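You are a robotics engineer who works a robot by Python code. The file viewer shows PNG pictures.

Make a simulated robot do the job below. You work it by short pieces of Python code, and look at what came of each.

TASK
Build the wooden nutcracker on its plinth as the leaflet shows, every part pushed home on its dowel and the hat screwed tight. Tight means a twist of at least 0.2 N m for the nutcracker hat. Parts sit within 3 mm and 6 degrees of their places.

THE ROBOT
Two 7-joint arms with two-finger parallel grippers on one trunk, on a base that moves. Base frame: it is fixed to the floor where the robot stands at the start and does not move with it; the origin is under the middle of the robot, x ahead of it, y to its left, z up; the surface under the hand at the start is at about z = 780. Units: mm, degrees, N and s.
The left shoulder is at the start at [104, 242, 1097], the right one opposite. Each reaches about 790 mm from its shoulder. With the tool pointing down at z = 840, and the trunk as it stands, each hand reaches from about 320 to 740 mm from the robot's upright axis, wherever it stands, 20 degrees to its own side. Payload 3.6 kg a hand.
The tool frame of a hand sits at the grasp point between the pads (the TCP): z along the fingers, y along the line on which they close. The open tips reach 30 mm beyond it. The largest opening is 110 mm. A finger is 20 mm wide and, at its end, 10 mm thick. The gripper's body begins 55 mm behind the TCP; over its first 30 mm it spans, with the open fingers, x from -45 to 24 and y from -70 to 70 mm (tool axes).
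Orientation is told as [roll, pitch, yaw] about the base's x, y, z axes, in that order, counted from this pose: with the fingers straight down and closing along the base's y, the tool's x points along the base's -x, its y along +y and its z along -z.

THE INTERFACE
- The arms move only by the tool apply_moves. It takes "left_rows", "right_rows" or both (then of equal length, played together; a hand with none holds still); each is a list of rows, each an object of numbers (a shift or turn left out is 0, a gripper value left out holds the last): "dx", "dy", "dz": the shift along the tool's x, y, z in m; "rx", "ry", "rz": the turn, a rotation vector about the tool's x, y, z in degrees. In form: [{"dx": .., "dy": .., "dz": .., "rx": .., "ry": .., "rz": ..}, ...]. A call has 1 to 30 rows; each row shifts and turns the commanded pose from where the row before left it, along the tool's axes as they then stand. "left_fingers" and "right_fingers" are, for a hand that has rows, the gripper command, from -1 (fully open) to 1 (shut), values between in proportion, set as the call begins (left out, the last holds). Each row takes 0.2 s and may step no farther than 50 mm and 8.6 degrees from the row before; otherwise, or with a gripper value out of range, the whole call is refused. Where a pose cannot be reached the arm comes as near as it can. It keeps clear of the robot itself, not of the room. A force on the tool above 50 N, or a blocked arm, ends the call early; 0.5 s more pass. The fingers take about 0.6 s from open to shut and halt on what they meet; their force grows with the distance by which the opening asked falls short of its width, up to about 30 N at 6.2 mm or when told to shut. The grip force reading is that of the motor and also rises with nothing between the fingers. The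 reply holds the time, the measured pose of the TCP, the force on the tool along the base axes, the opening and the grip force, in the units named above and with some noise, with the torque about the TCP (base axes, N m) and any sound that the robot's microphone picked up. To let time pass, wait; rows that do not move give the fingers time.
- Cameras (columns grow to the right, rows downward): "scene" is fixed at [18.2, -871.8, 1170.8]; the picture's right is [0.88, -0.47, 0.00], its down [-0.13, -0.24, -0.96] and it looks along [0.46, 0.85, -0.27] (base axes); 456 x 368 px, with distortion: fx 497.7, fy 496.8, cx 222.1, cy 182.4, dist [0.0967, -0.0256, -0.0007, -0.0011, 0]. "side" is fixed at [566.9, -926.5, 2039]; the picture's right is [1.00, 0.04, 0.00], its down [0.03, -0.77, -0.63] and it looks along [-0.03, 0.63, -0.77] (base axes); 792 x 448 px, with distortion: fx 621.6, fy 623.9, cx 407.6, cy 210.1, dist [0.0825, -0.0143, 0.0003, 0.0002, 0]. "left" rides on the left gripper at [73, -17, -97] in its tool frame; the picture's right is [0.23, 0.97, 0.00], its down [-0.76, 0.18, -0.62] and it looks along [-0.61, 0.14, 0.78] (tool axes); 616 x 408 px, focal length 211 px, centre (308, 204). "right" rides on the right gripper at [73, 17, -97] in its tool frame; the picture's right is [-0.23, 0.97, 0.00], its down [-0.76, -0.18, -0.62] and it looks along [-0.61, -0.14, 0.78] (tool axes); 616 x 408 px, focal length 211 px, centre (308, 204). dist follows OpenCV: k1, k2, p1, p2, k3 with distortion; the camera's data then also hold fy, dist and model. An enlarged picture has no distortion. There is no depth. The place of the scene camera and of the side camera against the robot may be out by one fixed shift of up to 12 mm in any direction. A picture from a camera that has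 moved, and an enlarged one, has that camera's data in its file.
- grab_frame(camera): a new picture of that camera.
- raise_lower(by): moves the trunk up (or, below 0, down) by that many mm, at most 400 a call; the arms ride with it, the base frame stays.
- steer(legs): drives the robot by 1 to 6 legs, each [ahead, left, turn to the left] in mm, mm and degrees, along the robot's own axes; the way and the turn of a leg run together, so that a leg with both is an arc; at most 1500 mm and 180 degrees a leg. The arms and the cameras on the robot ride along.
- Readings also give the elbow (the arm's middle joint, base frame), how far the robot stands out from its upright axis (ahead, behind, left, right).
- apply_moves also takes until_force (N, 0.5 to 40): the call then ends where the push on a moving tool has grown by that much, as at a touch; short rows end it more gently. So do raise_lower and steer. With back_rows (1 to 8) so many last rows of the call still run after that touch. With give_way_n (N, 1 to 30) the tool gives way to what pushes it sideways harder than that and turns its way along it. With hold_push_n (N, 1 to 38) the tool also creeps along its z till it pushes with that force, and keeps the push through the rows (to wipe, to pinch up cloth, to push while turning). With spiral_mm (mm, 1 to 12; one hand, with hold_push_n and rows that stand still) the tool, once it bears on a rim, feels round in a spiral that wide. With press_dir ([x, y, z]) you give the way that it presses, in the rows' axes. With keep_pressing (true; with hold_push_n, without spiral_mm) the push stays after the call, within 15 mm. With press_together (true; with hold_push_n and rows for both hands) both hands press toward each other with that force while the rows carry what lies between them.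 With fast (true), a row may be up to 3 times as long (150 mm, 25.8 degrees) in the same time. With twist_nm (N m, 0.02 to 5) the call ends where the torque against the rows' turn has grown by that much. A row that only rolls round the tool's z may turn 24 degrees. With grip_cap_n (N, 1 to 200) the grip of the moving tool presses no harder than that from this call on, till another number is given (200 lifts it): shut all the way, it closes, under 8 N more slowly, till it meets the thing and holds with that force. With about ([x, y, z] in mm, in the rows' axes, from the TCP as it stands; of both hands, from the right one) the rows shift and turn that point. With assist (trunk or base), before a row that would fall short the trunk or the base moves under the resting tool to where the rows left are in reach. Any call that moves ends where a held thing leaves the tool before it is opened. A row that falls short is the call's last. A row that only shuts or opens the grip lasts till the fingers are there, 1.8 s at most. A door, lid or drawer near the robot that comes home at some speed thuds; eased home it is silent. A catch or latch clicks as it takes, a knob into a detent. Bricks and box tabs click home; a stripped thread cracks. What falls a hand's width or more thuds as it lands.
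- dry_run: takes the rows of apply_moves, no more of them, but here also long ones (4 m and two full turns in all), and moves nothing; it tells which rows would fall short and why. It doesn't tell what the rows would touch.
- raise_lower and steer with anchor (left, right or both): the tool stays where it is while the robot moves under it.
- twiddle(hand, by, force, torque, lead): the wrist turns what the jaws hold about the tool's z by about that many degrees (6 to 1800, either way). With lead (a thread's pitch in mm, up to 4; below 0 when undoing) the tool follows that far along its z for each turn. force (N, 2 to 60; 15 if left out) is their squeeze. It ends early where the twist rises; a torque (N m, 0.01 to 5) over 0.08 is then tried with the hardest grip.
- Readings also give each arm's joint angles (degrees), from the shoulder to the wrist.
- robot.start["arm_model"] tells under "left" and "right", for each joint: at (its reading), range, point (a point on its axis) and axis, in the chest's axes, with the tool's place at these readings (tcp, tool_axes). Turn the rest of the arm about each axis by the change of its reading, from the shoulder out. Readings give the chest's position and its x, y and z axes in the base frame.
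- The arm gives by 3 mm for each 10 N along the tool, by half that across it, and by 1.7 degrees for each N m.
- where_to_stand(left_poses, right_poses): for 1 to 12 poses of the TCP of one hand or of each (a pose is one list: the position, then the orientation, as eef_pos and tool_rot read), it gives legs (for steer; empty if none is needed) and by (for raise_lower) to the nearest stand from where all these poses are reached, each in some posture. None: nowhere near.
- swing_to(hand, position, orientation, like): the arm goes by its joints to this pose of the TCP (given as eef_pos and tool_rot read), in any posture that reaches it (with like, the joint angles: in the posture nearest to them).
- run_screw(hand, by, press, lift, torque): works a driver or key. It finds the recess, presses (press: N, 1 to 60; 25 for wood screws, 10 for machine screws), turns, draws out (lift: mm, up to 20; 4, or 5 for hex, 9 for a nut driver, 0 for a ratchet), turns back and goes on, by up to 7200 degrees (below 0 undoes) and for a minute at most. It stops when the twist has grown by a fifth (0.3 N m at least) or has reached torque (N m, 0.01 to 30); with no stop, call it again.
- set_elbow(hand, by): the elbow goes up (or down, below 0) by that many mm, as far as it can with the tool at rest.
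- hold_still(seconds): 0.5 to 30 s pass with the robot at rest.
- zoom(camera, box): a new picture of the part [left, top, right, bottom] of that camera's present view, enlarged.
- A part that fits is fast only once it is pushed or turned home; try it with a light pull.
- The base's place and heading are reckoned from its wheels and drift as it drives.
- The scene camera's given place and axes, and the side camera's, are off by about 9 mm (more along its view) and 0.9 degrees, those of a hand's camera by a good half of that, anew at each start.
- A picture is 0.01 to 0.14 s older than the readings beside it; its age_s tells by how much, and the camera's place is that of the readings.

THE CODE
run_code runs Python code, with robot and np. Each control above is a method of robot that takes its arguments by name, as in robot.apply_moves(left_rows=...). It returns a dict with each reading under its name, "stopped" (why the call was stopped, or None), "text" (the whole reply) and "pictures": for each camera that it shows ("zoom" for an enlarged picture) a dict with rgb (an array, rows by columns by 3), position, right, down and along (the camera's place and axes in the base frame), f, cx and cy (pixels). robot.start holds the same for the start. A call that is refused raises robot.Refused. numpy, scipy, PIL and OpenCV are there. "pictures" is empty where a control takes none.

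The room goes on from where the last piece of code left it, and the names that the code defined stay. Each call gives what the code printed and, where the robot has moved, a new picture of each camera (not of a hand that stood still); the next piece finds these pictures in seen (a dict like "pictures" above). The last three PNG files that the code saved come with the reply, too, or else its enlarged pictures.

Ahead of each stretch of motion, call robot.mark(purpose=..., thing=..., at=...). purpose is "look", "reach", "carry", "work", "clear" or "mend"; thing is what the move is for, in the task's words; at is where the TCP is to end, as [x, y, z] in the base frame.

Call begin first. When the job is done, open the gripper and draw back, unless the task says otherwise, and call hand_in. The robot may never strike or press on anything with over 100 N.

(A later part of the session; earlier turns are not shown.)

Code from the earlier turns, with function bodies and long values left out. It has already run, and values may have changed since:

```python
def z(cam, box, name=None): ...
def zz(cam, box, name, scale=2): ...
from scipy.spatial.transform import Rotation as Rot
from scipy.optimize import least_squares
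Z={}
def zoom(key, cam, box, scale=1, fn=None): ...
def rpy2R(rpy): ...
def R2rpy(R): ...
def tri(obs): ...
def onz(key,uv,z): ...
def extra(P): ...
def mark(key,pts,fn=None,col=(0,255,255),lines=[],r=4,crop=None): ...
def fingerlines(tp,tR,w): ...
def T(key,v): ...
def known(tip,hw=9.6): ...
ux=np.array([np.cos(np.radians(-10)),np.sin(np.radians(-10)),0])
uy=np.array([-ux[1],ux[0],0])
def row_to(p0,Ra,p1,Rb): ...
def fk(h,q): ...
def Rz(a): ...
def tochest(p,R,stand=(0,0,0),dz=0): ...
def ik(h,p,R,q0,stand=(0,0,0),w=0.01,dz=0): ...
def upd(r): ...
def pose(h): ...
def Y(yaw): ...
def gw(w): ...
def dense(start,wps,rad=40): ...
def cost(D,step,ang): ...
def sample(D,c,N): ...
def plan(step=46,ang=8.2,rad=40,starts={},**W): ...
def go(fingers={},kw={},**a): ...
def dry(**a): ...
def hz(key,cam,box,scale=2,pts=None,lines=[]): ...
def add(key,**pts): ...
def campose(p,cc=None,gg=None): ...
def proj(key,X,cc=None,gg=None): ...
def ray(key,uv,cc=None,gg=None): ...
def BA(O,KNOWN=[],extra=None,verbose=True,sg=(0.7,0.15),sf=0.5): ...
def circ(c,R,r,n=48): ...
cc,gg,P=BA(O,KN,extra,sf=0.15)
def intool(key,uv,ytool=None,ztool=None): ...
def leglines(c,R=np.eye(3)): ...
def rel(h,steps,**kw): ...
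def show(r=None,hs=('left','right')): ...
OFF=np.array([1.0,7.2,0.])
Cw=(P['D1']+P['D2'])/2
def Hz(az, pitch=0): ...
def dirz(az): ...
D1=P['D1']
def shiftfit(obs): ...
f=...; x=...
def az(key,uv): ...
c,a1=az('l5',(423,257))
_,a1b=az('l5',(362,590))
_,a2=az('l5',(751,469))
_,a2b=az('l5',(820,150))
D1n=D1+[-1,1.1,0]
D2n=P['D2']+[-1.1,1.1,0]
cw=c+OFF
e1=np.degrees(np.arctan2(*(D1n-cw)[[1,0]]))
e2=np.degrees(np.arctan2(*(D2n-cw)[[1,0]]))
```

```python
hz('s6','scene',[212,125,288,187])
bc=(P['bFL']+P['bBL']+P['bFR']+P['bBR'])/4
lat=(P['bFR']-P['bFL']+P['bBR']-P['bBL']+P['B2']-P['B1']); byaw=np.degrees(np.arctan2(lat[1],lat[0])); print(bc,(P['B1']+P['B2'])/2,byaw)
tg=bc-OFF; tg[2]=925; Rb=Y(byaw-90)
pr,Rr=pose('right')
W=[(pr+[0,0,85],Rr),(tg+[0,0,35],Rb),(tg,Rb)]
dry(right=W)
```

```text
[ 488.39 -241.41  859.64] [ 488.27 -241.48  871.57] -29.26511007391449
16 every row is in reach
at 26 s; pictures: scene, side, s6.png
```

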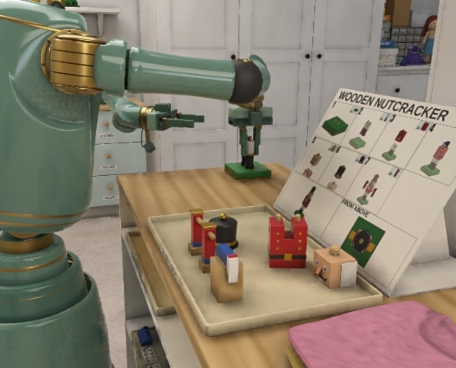

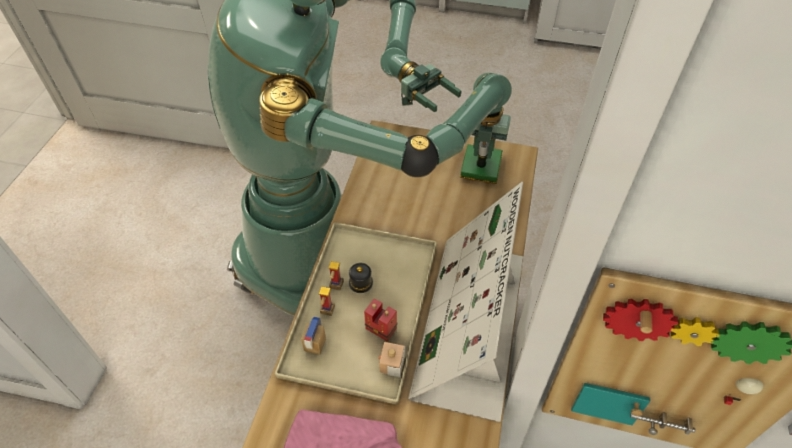

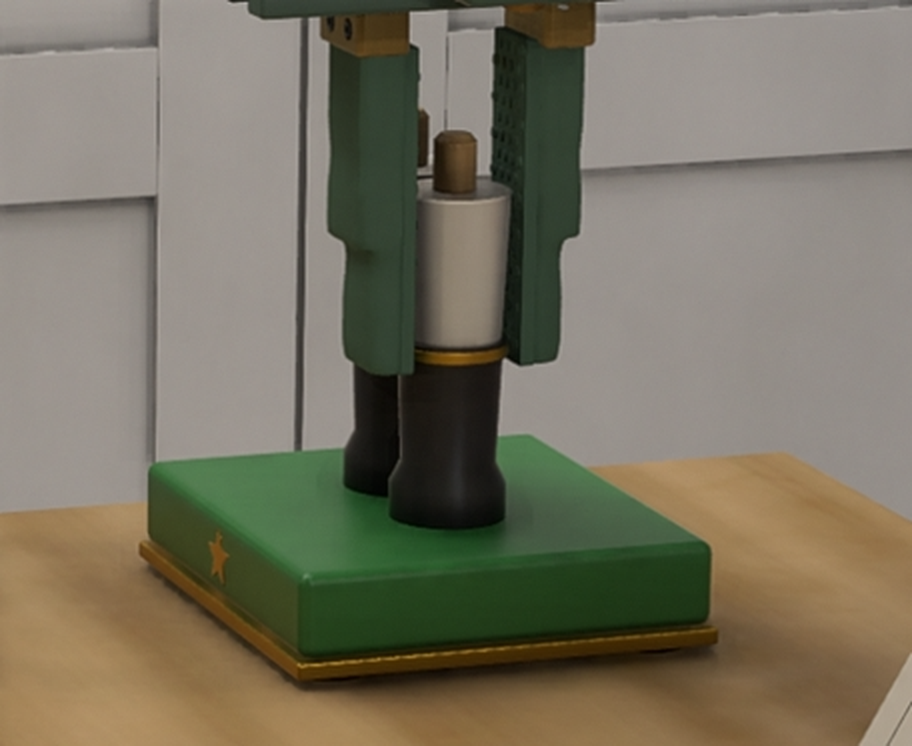

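```python
robot.mark(purpose='clear',thing='second leg',at=[float(pr[0]),float(pr[1]),955.])
r=rel('right',[(0,0,0.5)],right_fingers=gw(76))
robot.mark(purpose='reach',thing='body',at=[float(tg[0]),float(tg[1]),845.])
r=go(right=W,rad=30)
allp=[P[n]-OFF for n in P if n[0] in 'bBsh' or n=='knob']
hz('r7','right',[235,75,385,215],pts=allp); hz('s7','scene',[212,115,288,187]); hz('d7','side',[420,105,540,190],1.5);
```

```text
right [723.0, 252.9, 872.3] [-0.1, -0.3, -99.8] F [-0.4, -0.4, 0.3] T [0.0, 0.01, 0.01] w 75.3 0.0 q [96, 20, -86, 80, -133, 110, -56]
right [489.0, -250.9, 925.0] [-0.2, 0.4, -119.4] F [-0.6, -0.7, -0.2] T [-0.01, -0.02, 0.04] w 75.3 0.1 q [102, 105, -86, 102, -126, 114, -101]
at 31 s; pictures: scene, right, left, side, r7.png, s7.png, d7.png
```

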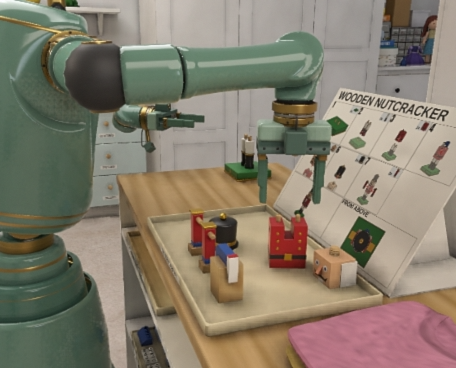

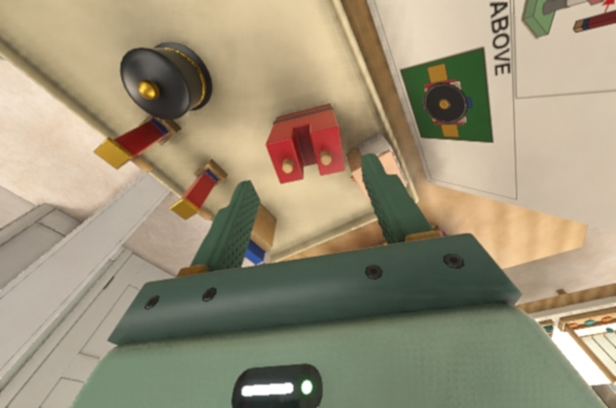

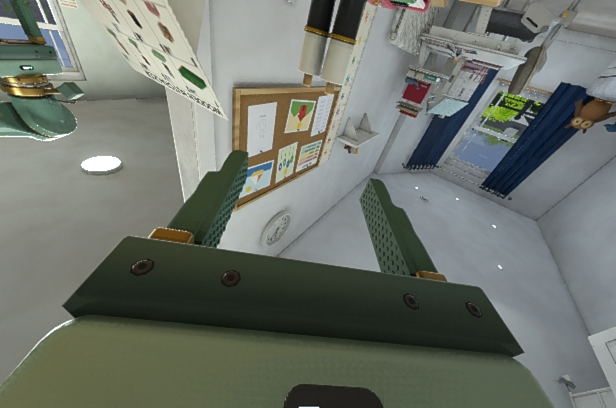

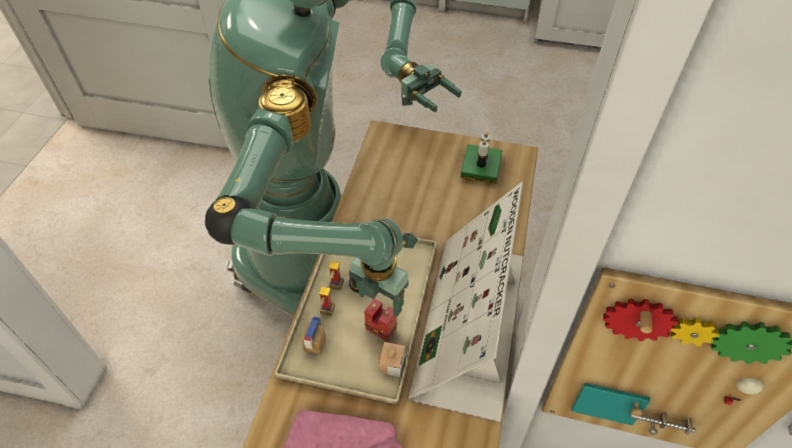

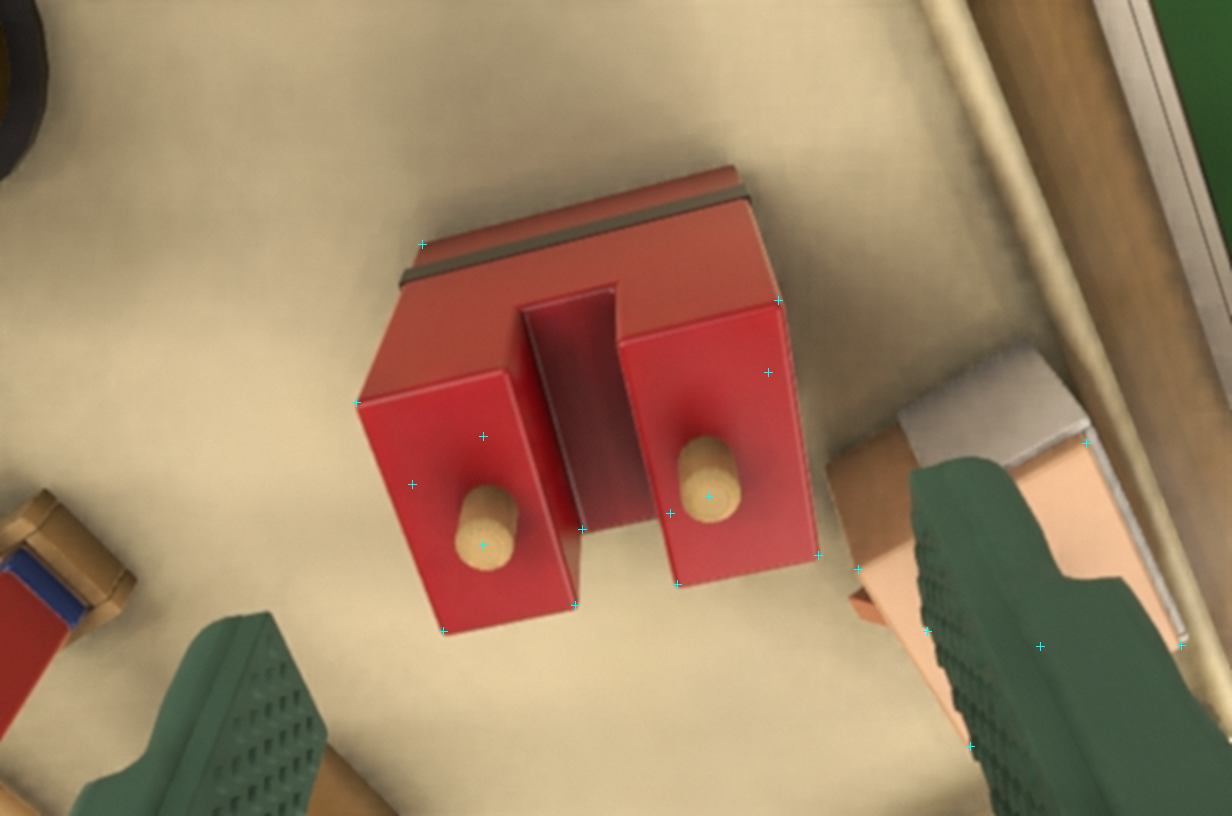

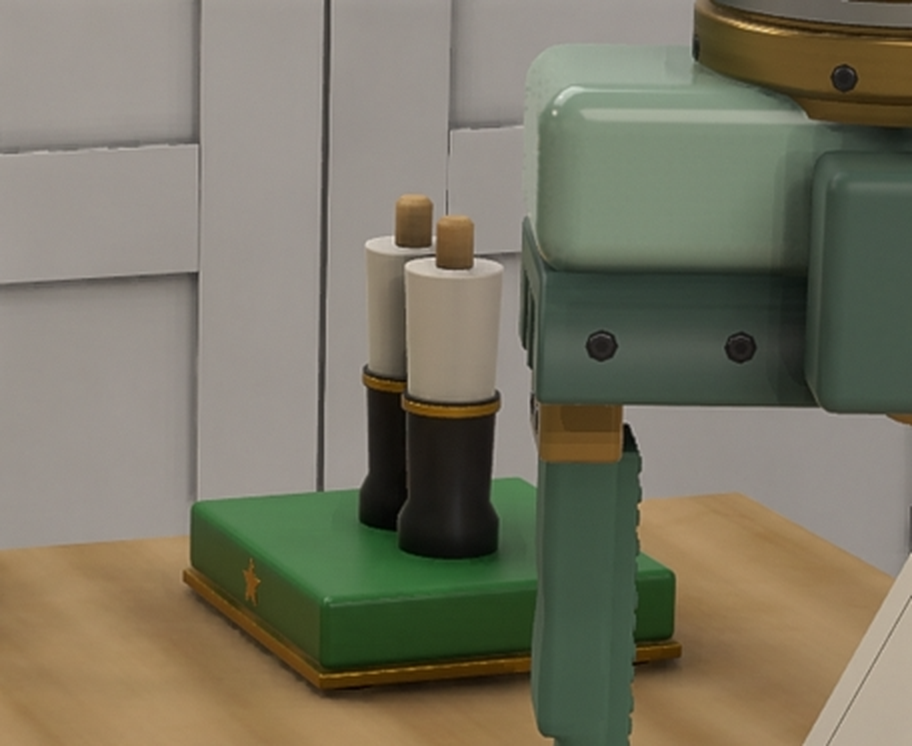

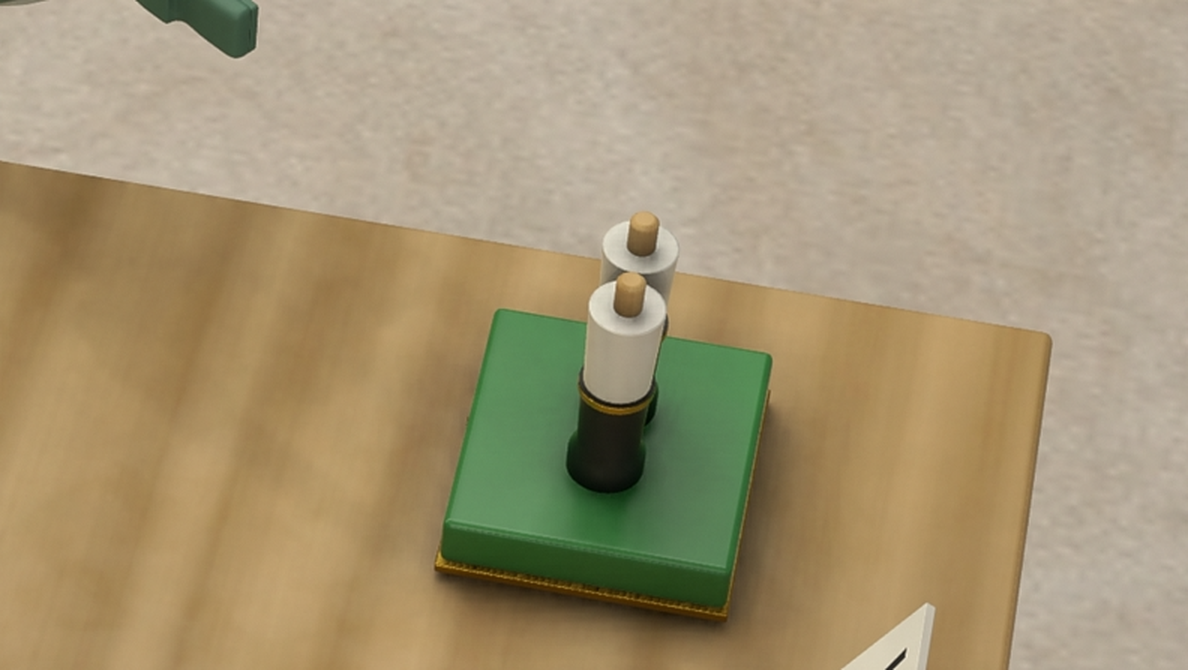

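```python
def offs(key,PP=None,**obs):
    PP=PP or P
    def res(x): return np.concatenate([proj(key,PP[n]-x,gg={})-uv for n,uv in obs.items()]+[(x[2:]-OFF[2])*3])
    s=least_squares(res,OFF.copy()); print('offset',s.x,'rms px',np.sqrt((s.fun**2).mean())); return s.x
o=offs('r7',bBL=(357,405),bBR=(781,304),bFR=(820,560),bFL=(444,636),B1=(484,547),B2=(712,498),sFL=(577,609),sFR=(678,588),bBL0=(423,244))
L1=tri(dict(s7=(455,220),d7=(631,281))); L2=tri(dict(s7=(414,199),d7=(645,220))); print(L1,L2,np.linalg.norm(L2-L1),np.degrees(np.arctan2(*(L2-L1)[[1,0]])))
tg=bc-o; tg[2]=bc[2]-o[2]-15
r=go(right=[(tg+[0,0,55],Rb),(tg,Rb)],step=28)
r=upd(robot.apply_moves(right_rows=[{}],right_fingers=1)); show(r,['right'])
hz('r8','right',[215,95,395,260]); hz('s8','scene',[250,190,340,275]);
```

```text
offset [ 0.99  7.43 -0.6 ] rms px 1.041425639530098
[724.16 259.3  893.04] [729.68 288.8  892.96] 30.01189352636054 79.39054850076457
right [485.2, -249.6, 843.9] [0.2, -0.3, -119.3] F [0.1, -0.6, -0.6] T [-0.02, -0.01, -0.01] w 75.3 0.1 q [105, 104, -104, 102, -121, 94, -91]
right [485.6, -249.8, 844.3] [0.1, -0.3, -119.3] F [-0.1, 0.6, -0.1] T [0.02, 0.02, 0.0] w 59.7 30.4 q [105, 104, -103, 101, -121, 94, -91]
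at 34 s; pictures: scene, right, side, r8.png, s8.png
```

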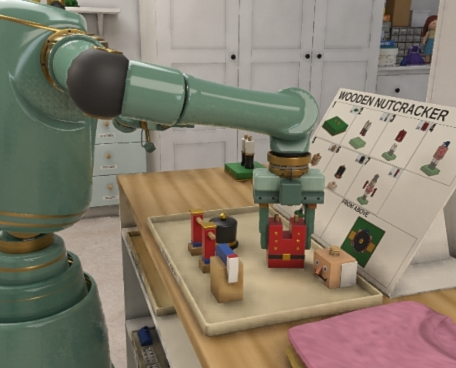

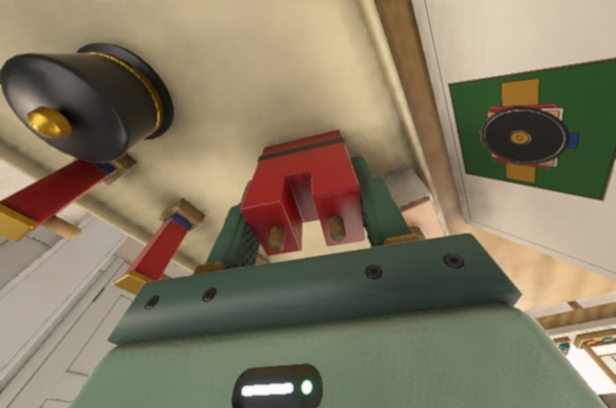

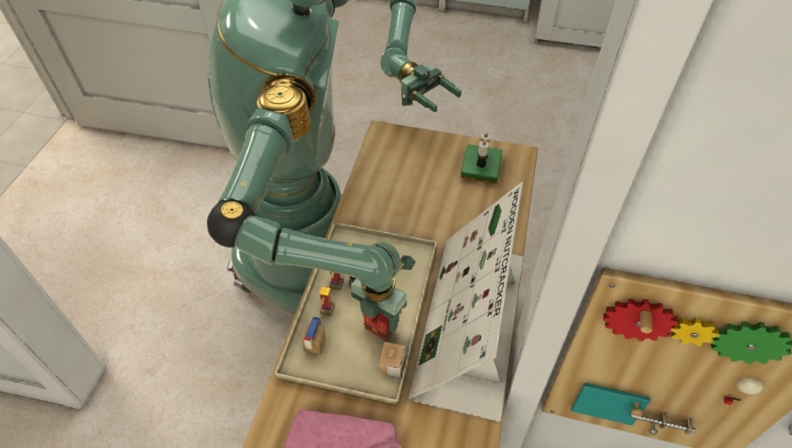

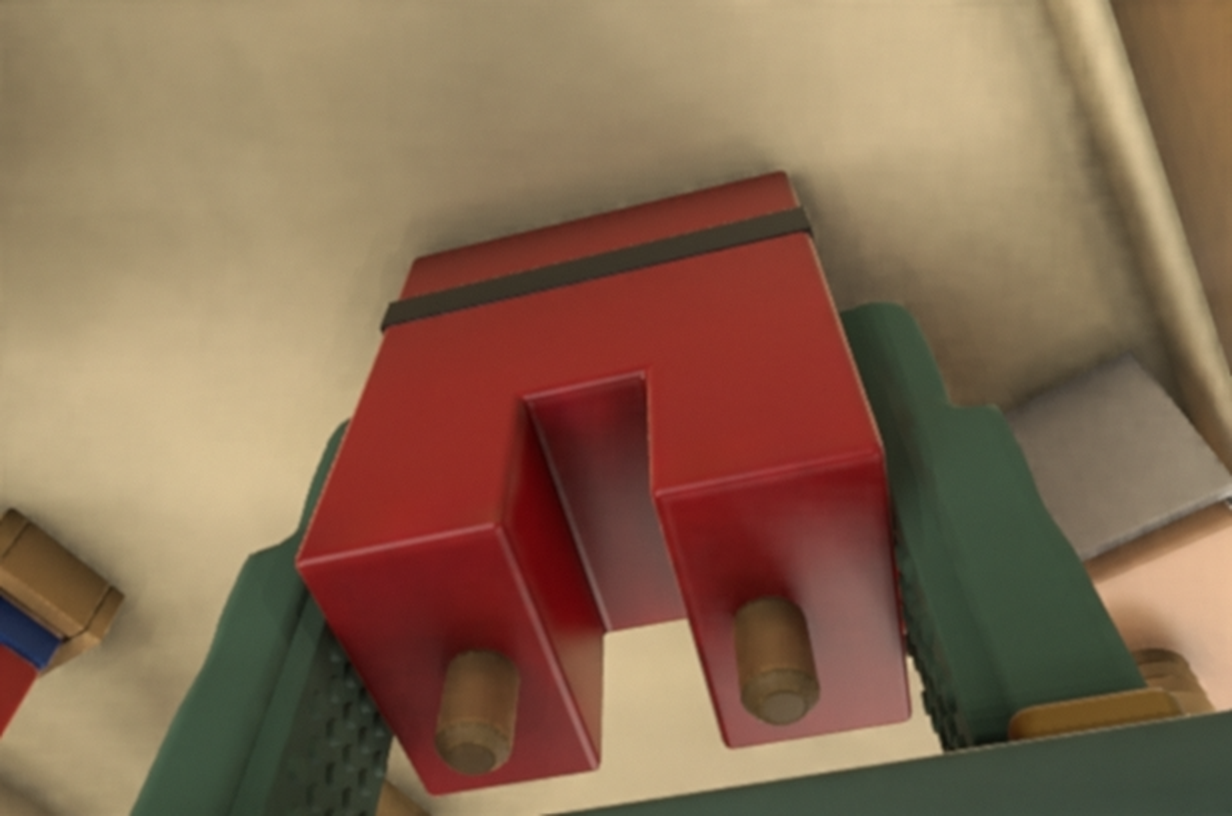

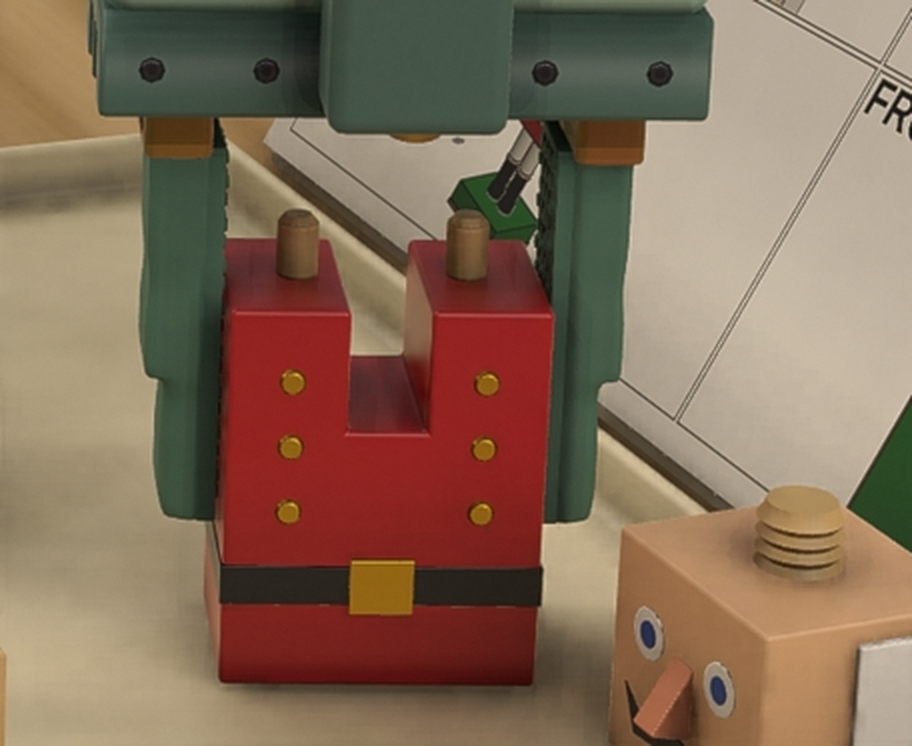

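```python
def pnp(key,pts,x0,w=0.0):
    p=Z[key]; M=np.array([a for a,b in pts],float); U=np.array([b for a,b in pts],float)
    def res(x):
        X=(Rot.from_rotvec(np.radians(x[3:])).as_matrix()@M.T).T+x[:3]
        return np.concatenate([(proj(key,(p['tR']@X.T).T+p['tp'],gg={})-U).ravel(),w*x[3:]])
    s=least_squares(res,np.array(x0,float)); print('in tool',s.x,'rms',np.sqrt((s.fun**2).mean())); return s.x
a,b=19.5,29.5
xb=pnp('r8',[((a,-b,0),(298,566)),((a,b,0),(881,450)),((-a,b,0),(910,718)),((-a,-b,0),(432,795)),((0,-16,-12),(473,757)),((0,16,-12),(785,707)),((a,-b,75),(415,259)),((a,b,75),(785,171))],[0,0,-15,0,0,0])
Fc=(L1+L2)/2; fy=np.degrees(np.arctan2(*(L2-L1)[[1,0]]))-90
Rf=Y(fy-180)
tg=Fc-np.array([0.5,6.5,0]); tg[2]=893+60+5
pr,Rr=pose('right')
W=[(pr+[0,0,75],Rr),(pr+[25,90,135],Y(-130)),(tg+[-25,-60,30],Y(fy-175)),(tg+[0,0,15],Rf),(tg,Rf)]
print(tg,fy); dry(right=W)
```

```text
in tool [ -0.31  -1.27 -14.96   0.27   0.7    0.06] rms 0.9664345119125545
[726.42 267.55 958.  ] -10.609451499235433
17 every row is in reach
at 34 s; pictures: scene, side
```

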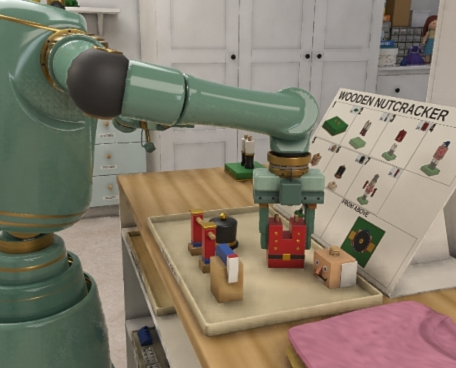

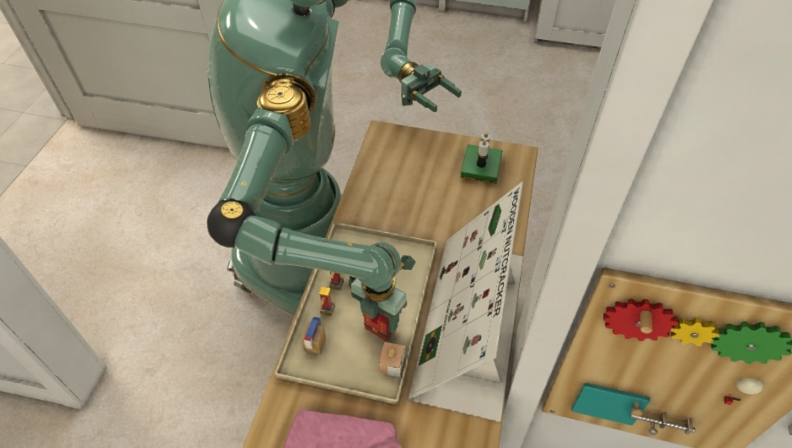

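```python
robot.mark(purpose='carry',thing='body onto the legs',at=[float(tg[0]),float(tg[1]),939.])
tg=tg-0.6*ux-0.8*uy
W=[(pr+[0,0,75],Rr),(pr+[25,90,135],Y(-130)),(tg+[-25,-60,30],Y(fy-175)),(tg+[0,0,15],Rf),(tg,Rf)]
r=go(right=W,rad=35)
def boxlines(c,yaw,a,b,z0,z1):
    R=Rz(yaw); V=[np.array(c)*[1,1,0]+R@np.array([sx*a,sy*b,0]) for sx,sy in((-1,-1),(1,-1),(1,1),(-1,1))]
    L=[[v+[0,0,z] for v in V+V[:1]] for z in(z0,z1)]+[[v+[0,0,z0],v+[0,0,z1]] for v in V]
    return L
L=boxlines(Fc,fy,20,30,898,973)
hz('s9','scene',[212,95,288,160],lines=L); hz('d9','side',[430,95,540,165],1.5,lines=L); hz('l9','left',[265,40,375,125]);
```

```text
right [727.4, 268.4, 958.4] [-0.1, 0.0, 169.4] F [0.3, 0.4, -1.3] T [-0.03, 0.0, -0.03] w 59.7 30.1 q [102, 17, -79, 77, -137, 125, 26]
at 37 s; pictures: scene, right, side, s9.png, d9.png, l9.png
```

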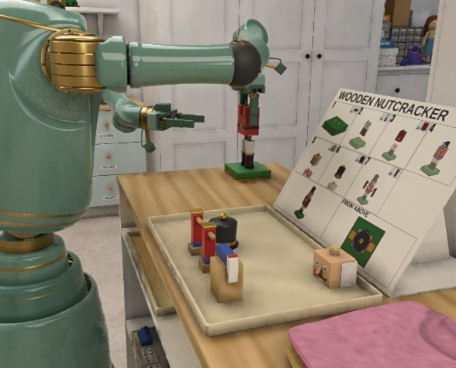

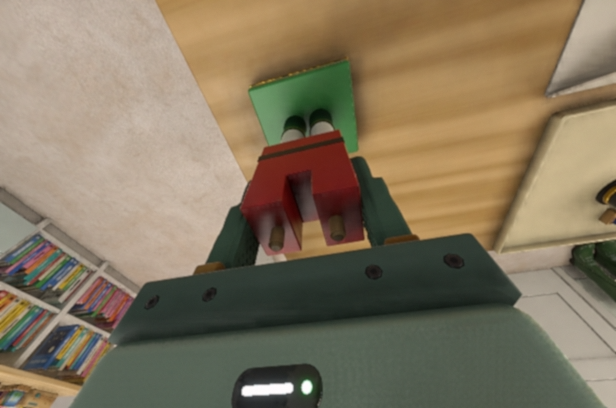

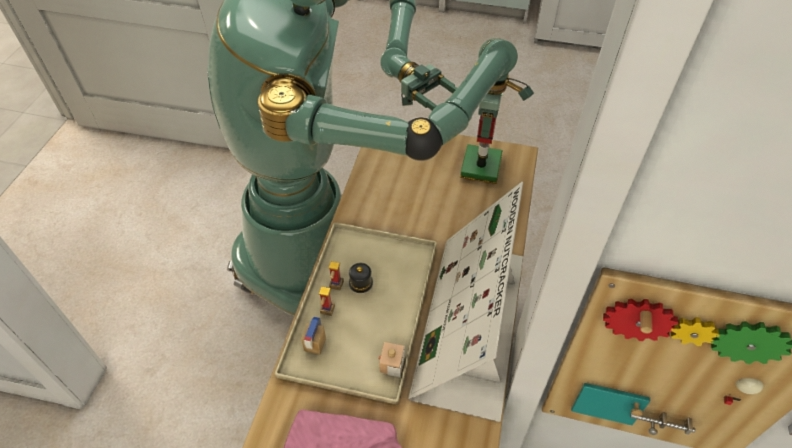

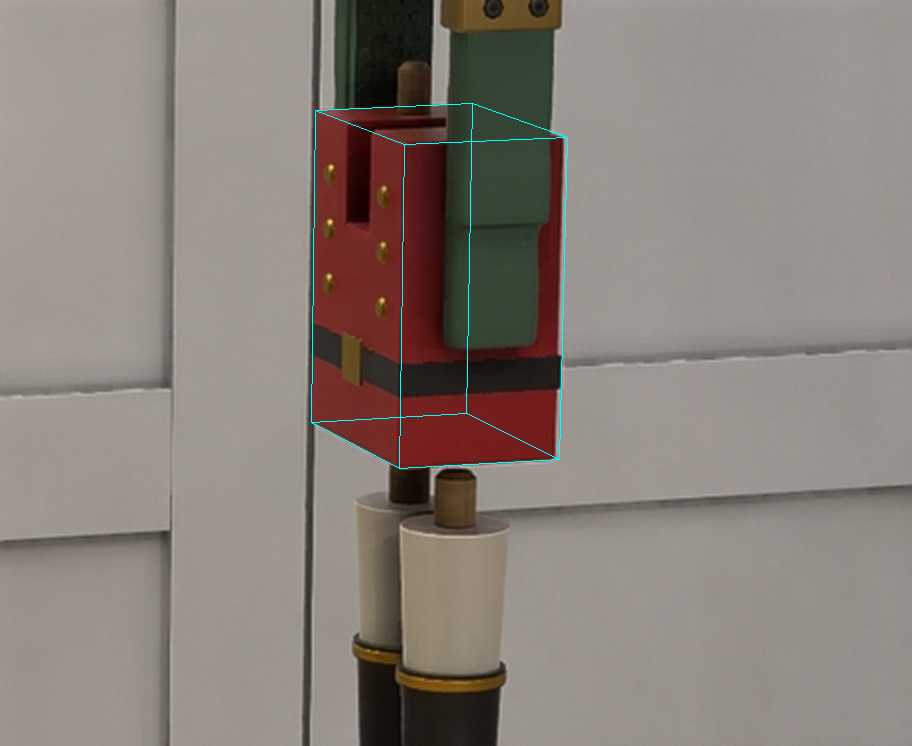

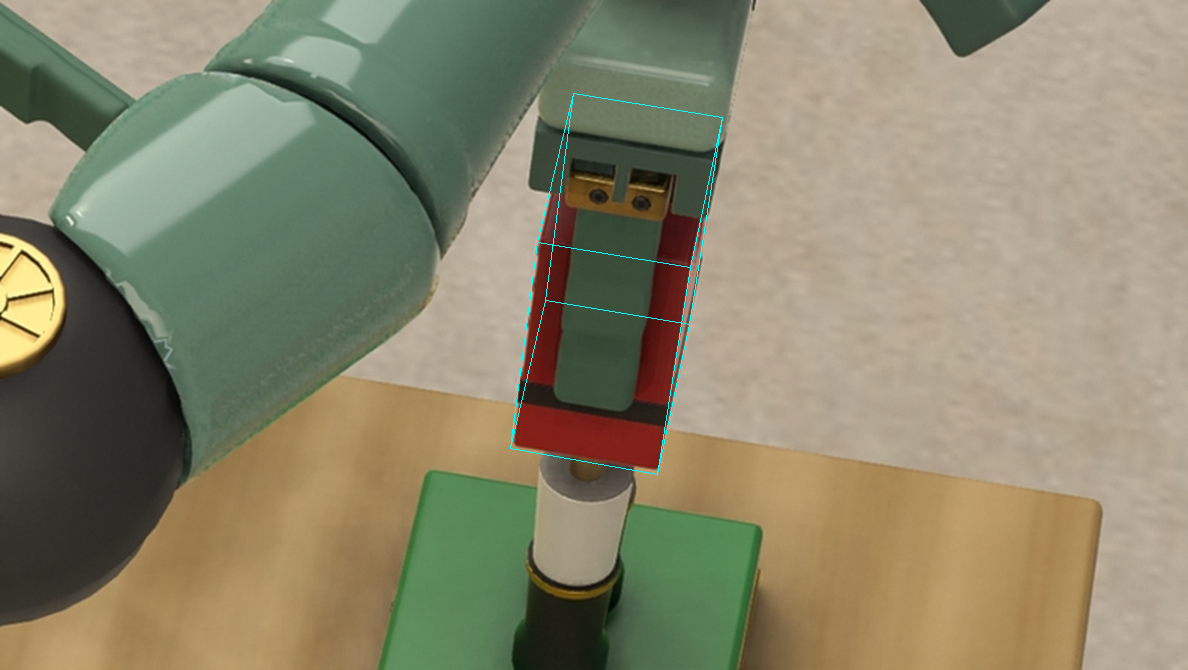

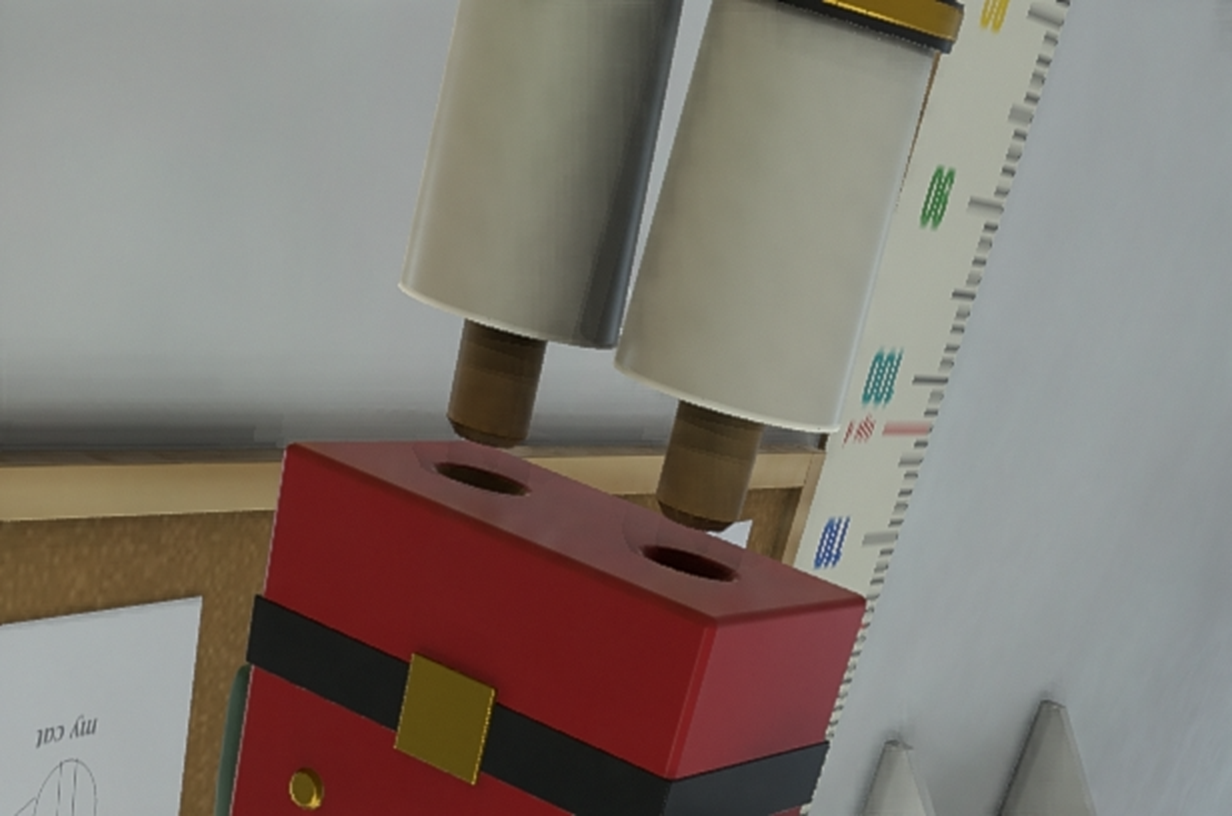

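```python
robot.mark(purpose='work',thing='push the body onto the leg dowels',at=[727.,268.,939.])
r=rel('right',[(0,-0.4,-3)]+[(0,0,-3.5)]*7,until_force=18)
hz('l10','left',[265,40,375,125]);
```

```text
STOPPED: stopped in row 8 (right hand): the force on the tool changed by as much as was asked; the commanded pose now lies on the row's line, as far along as the tool got
right [726.4, 269.0, 941.9] [0.1, 0.1, 169.5] F [0.8, 0.0, 2.6] T [-0.05, 0.0, 0.03] w 59.7 29.7 q [100, 17, -79, 78, -138, 123, 28]
at 40 s; pictures: scene, right, side, l10.png
```

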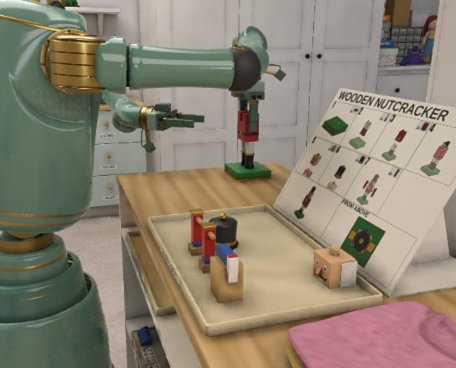

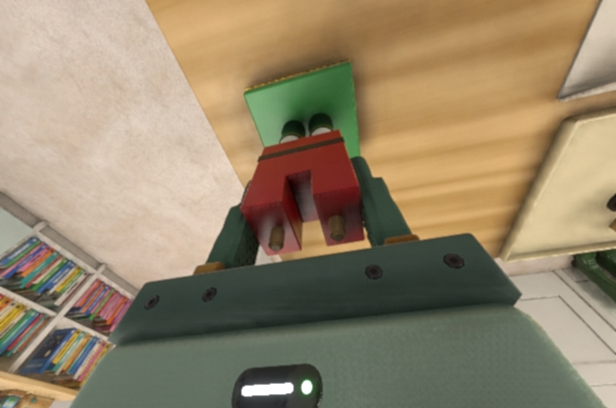

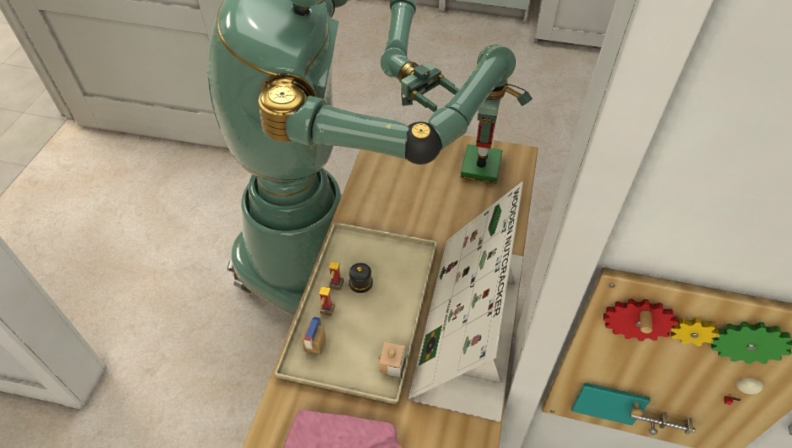

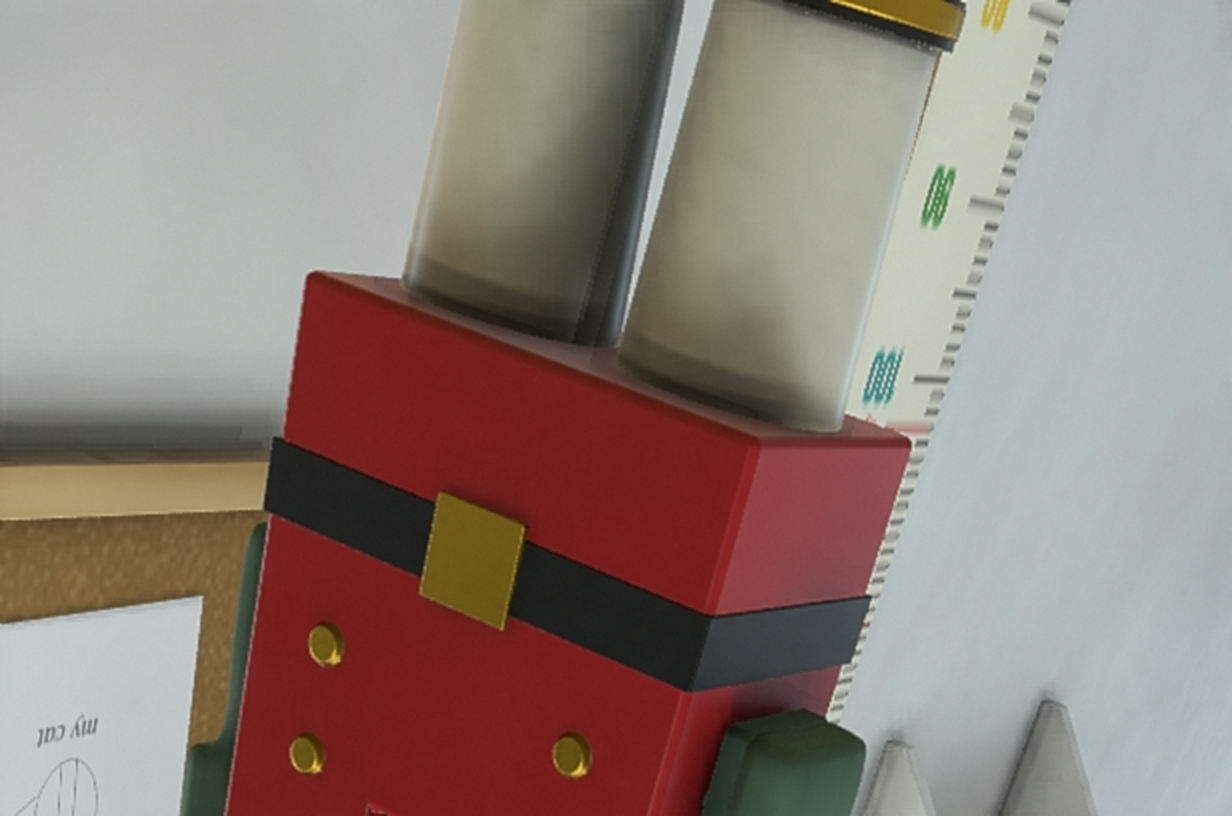

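```python
r=rel('right',[(0,0,-2)]*8,until_force=26)
hz('l10','left',[265,40,375,125]);
```

```text
STOPPED: stopped in row 8 (right hand): the force on the tool changed by as much as was asked; the commanded pose now lies on the row's line, as far along as the tool got
right [726.4, 267.9, 937.5] [0.1, 0.1, 169.5] F [0.5, -1.3, 2.4] T [-0.07, -0.03, 0.07] w 59.7 30.3 q [100, 17, -79, 78, -138, 122, 28]
at 42 s; pictures: scene, left, side, l10.png
```

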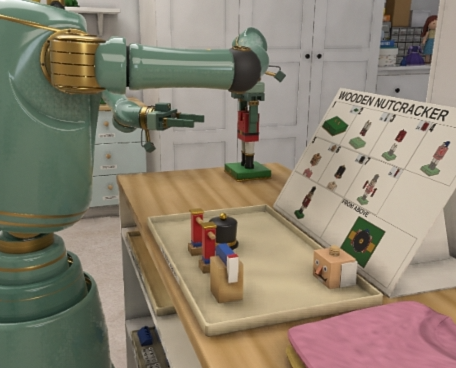

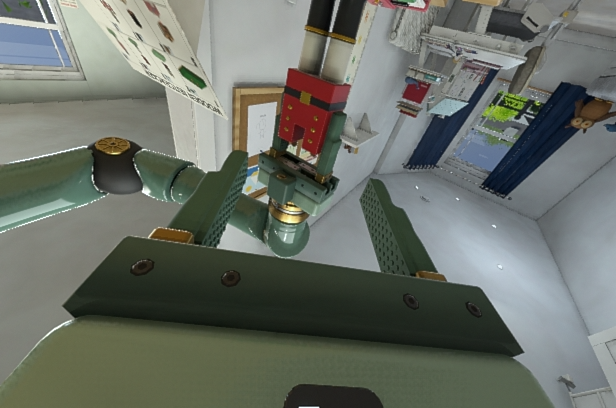

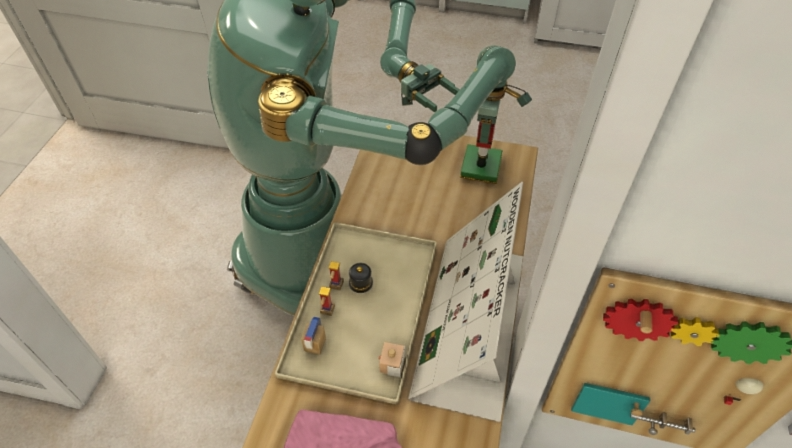

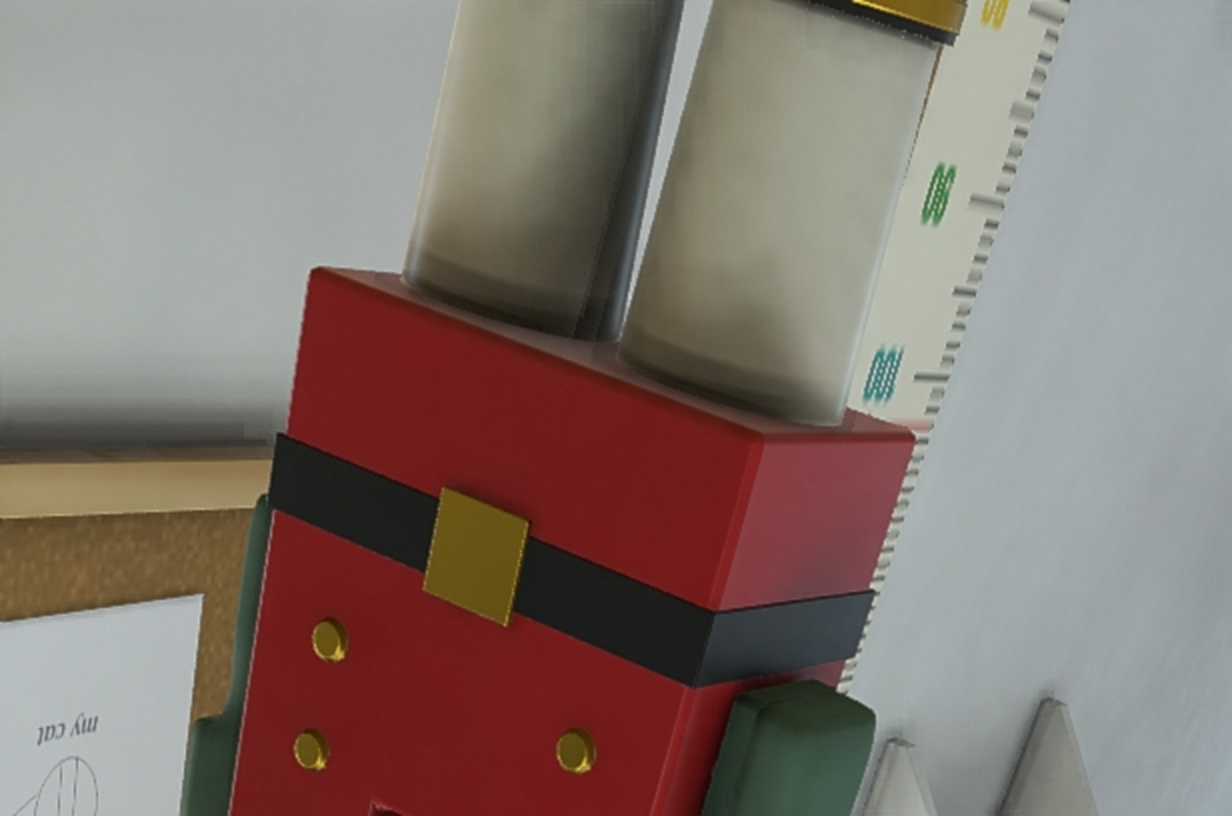

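```python
L=boxlines(Fc,fy,20,30,879,954)
hz('s11','scene',[212,105,288,170],lines=[]); mark('s11',[],lines=L,fn='s11m.png'); hz('l11','left',[285,55,355,100]);
```

```text
at 42 s; pictures: s11.png, s11m.png, l11.png
```

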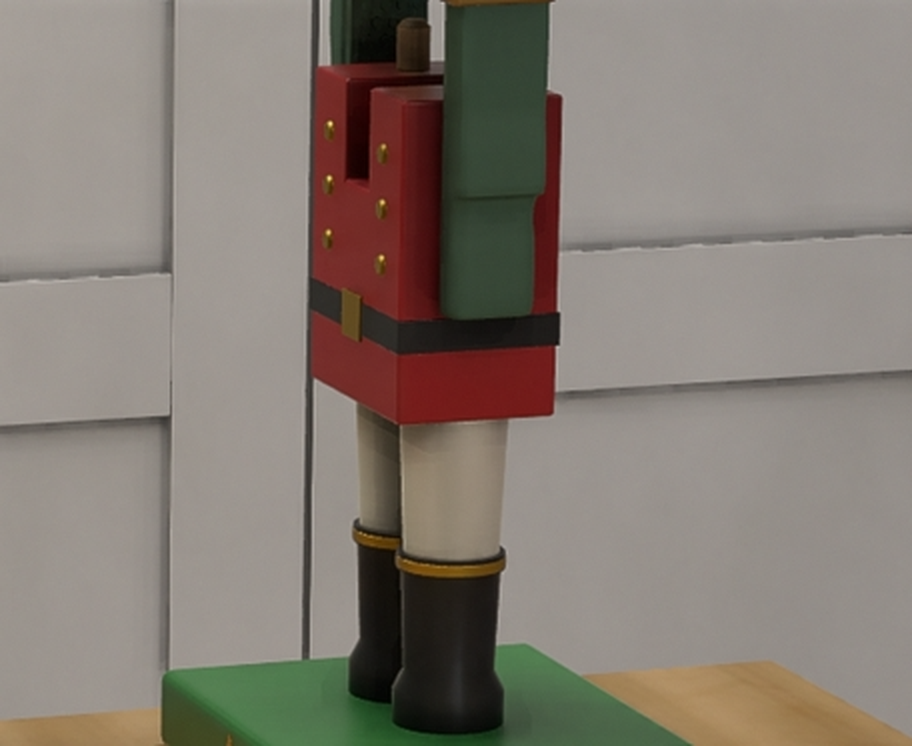

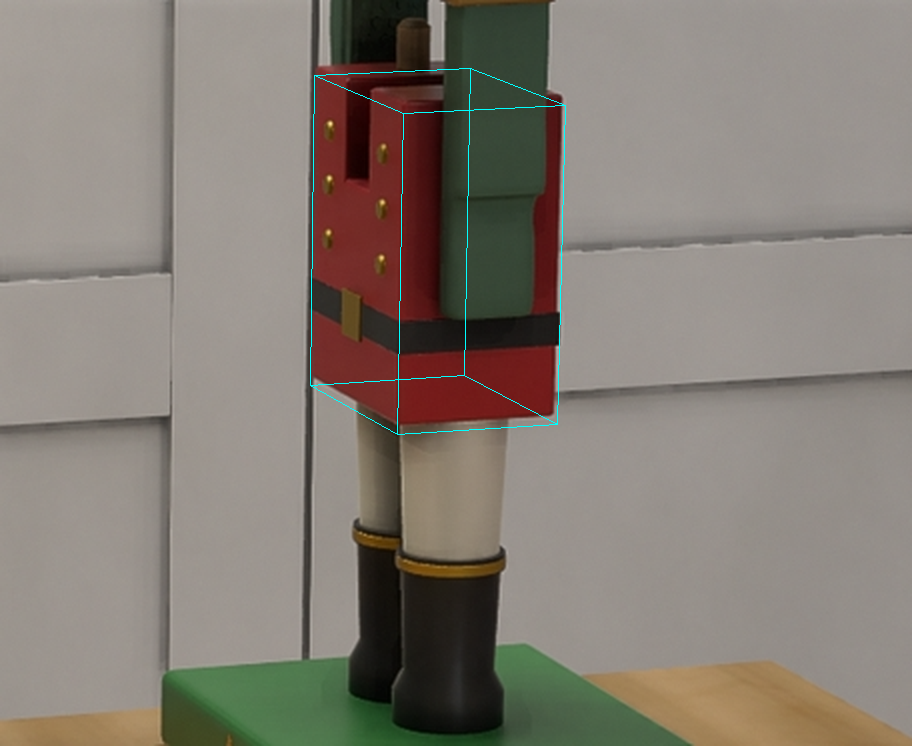

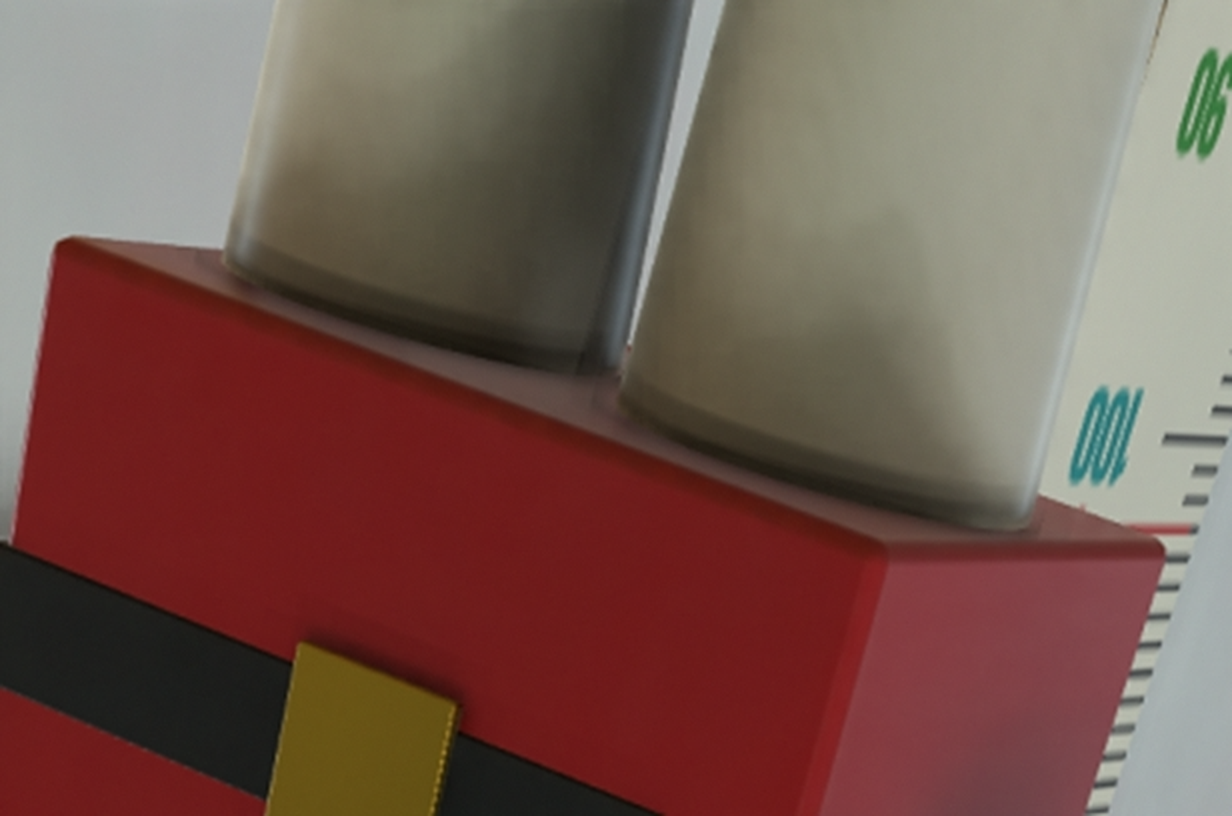

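```python
r=rel('right',[(0,0,1.0),(0,0,1.0),(0,0,1.0),(0,0,0),(0,0,0),(0,0,0)])
hz('l11','left',[285,55,355,100]);
```

```text
right [725.9, 268.6, 939.5] [0.1, 0.1, 169.5] F [1.5, -0.5, -1.5] T [0.01, -0.08, 0.02] w 59.7 29.8 q [100, 17, -79, 78, -138, 123, 28]
at 43 s; pictures: scene, left, side, l11.png
```

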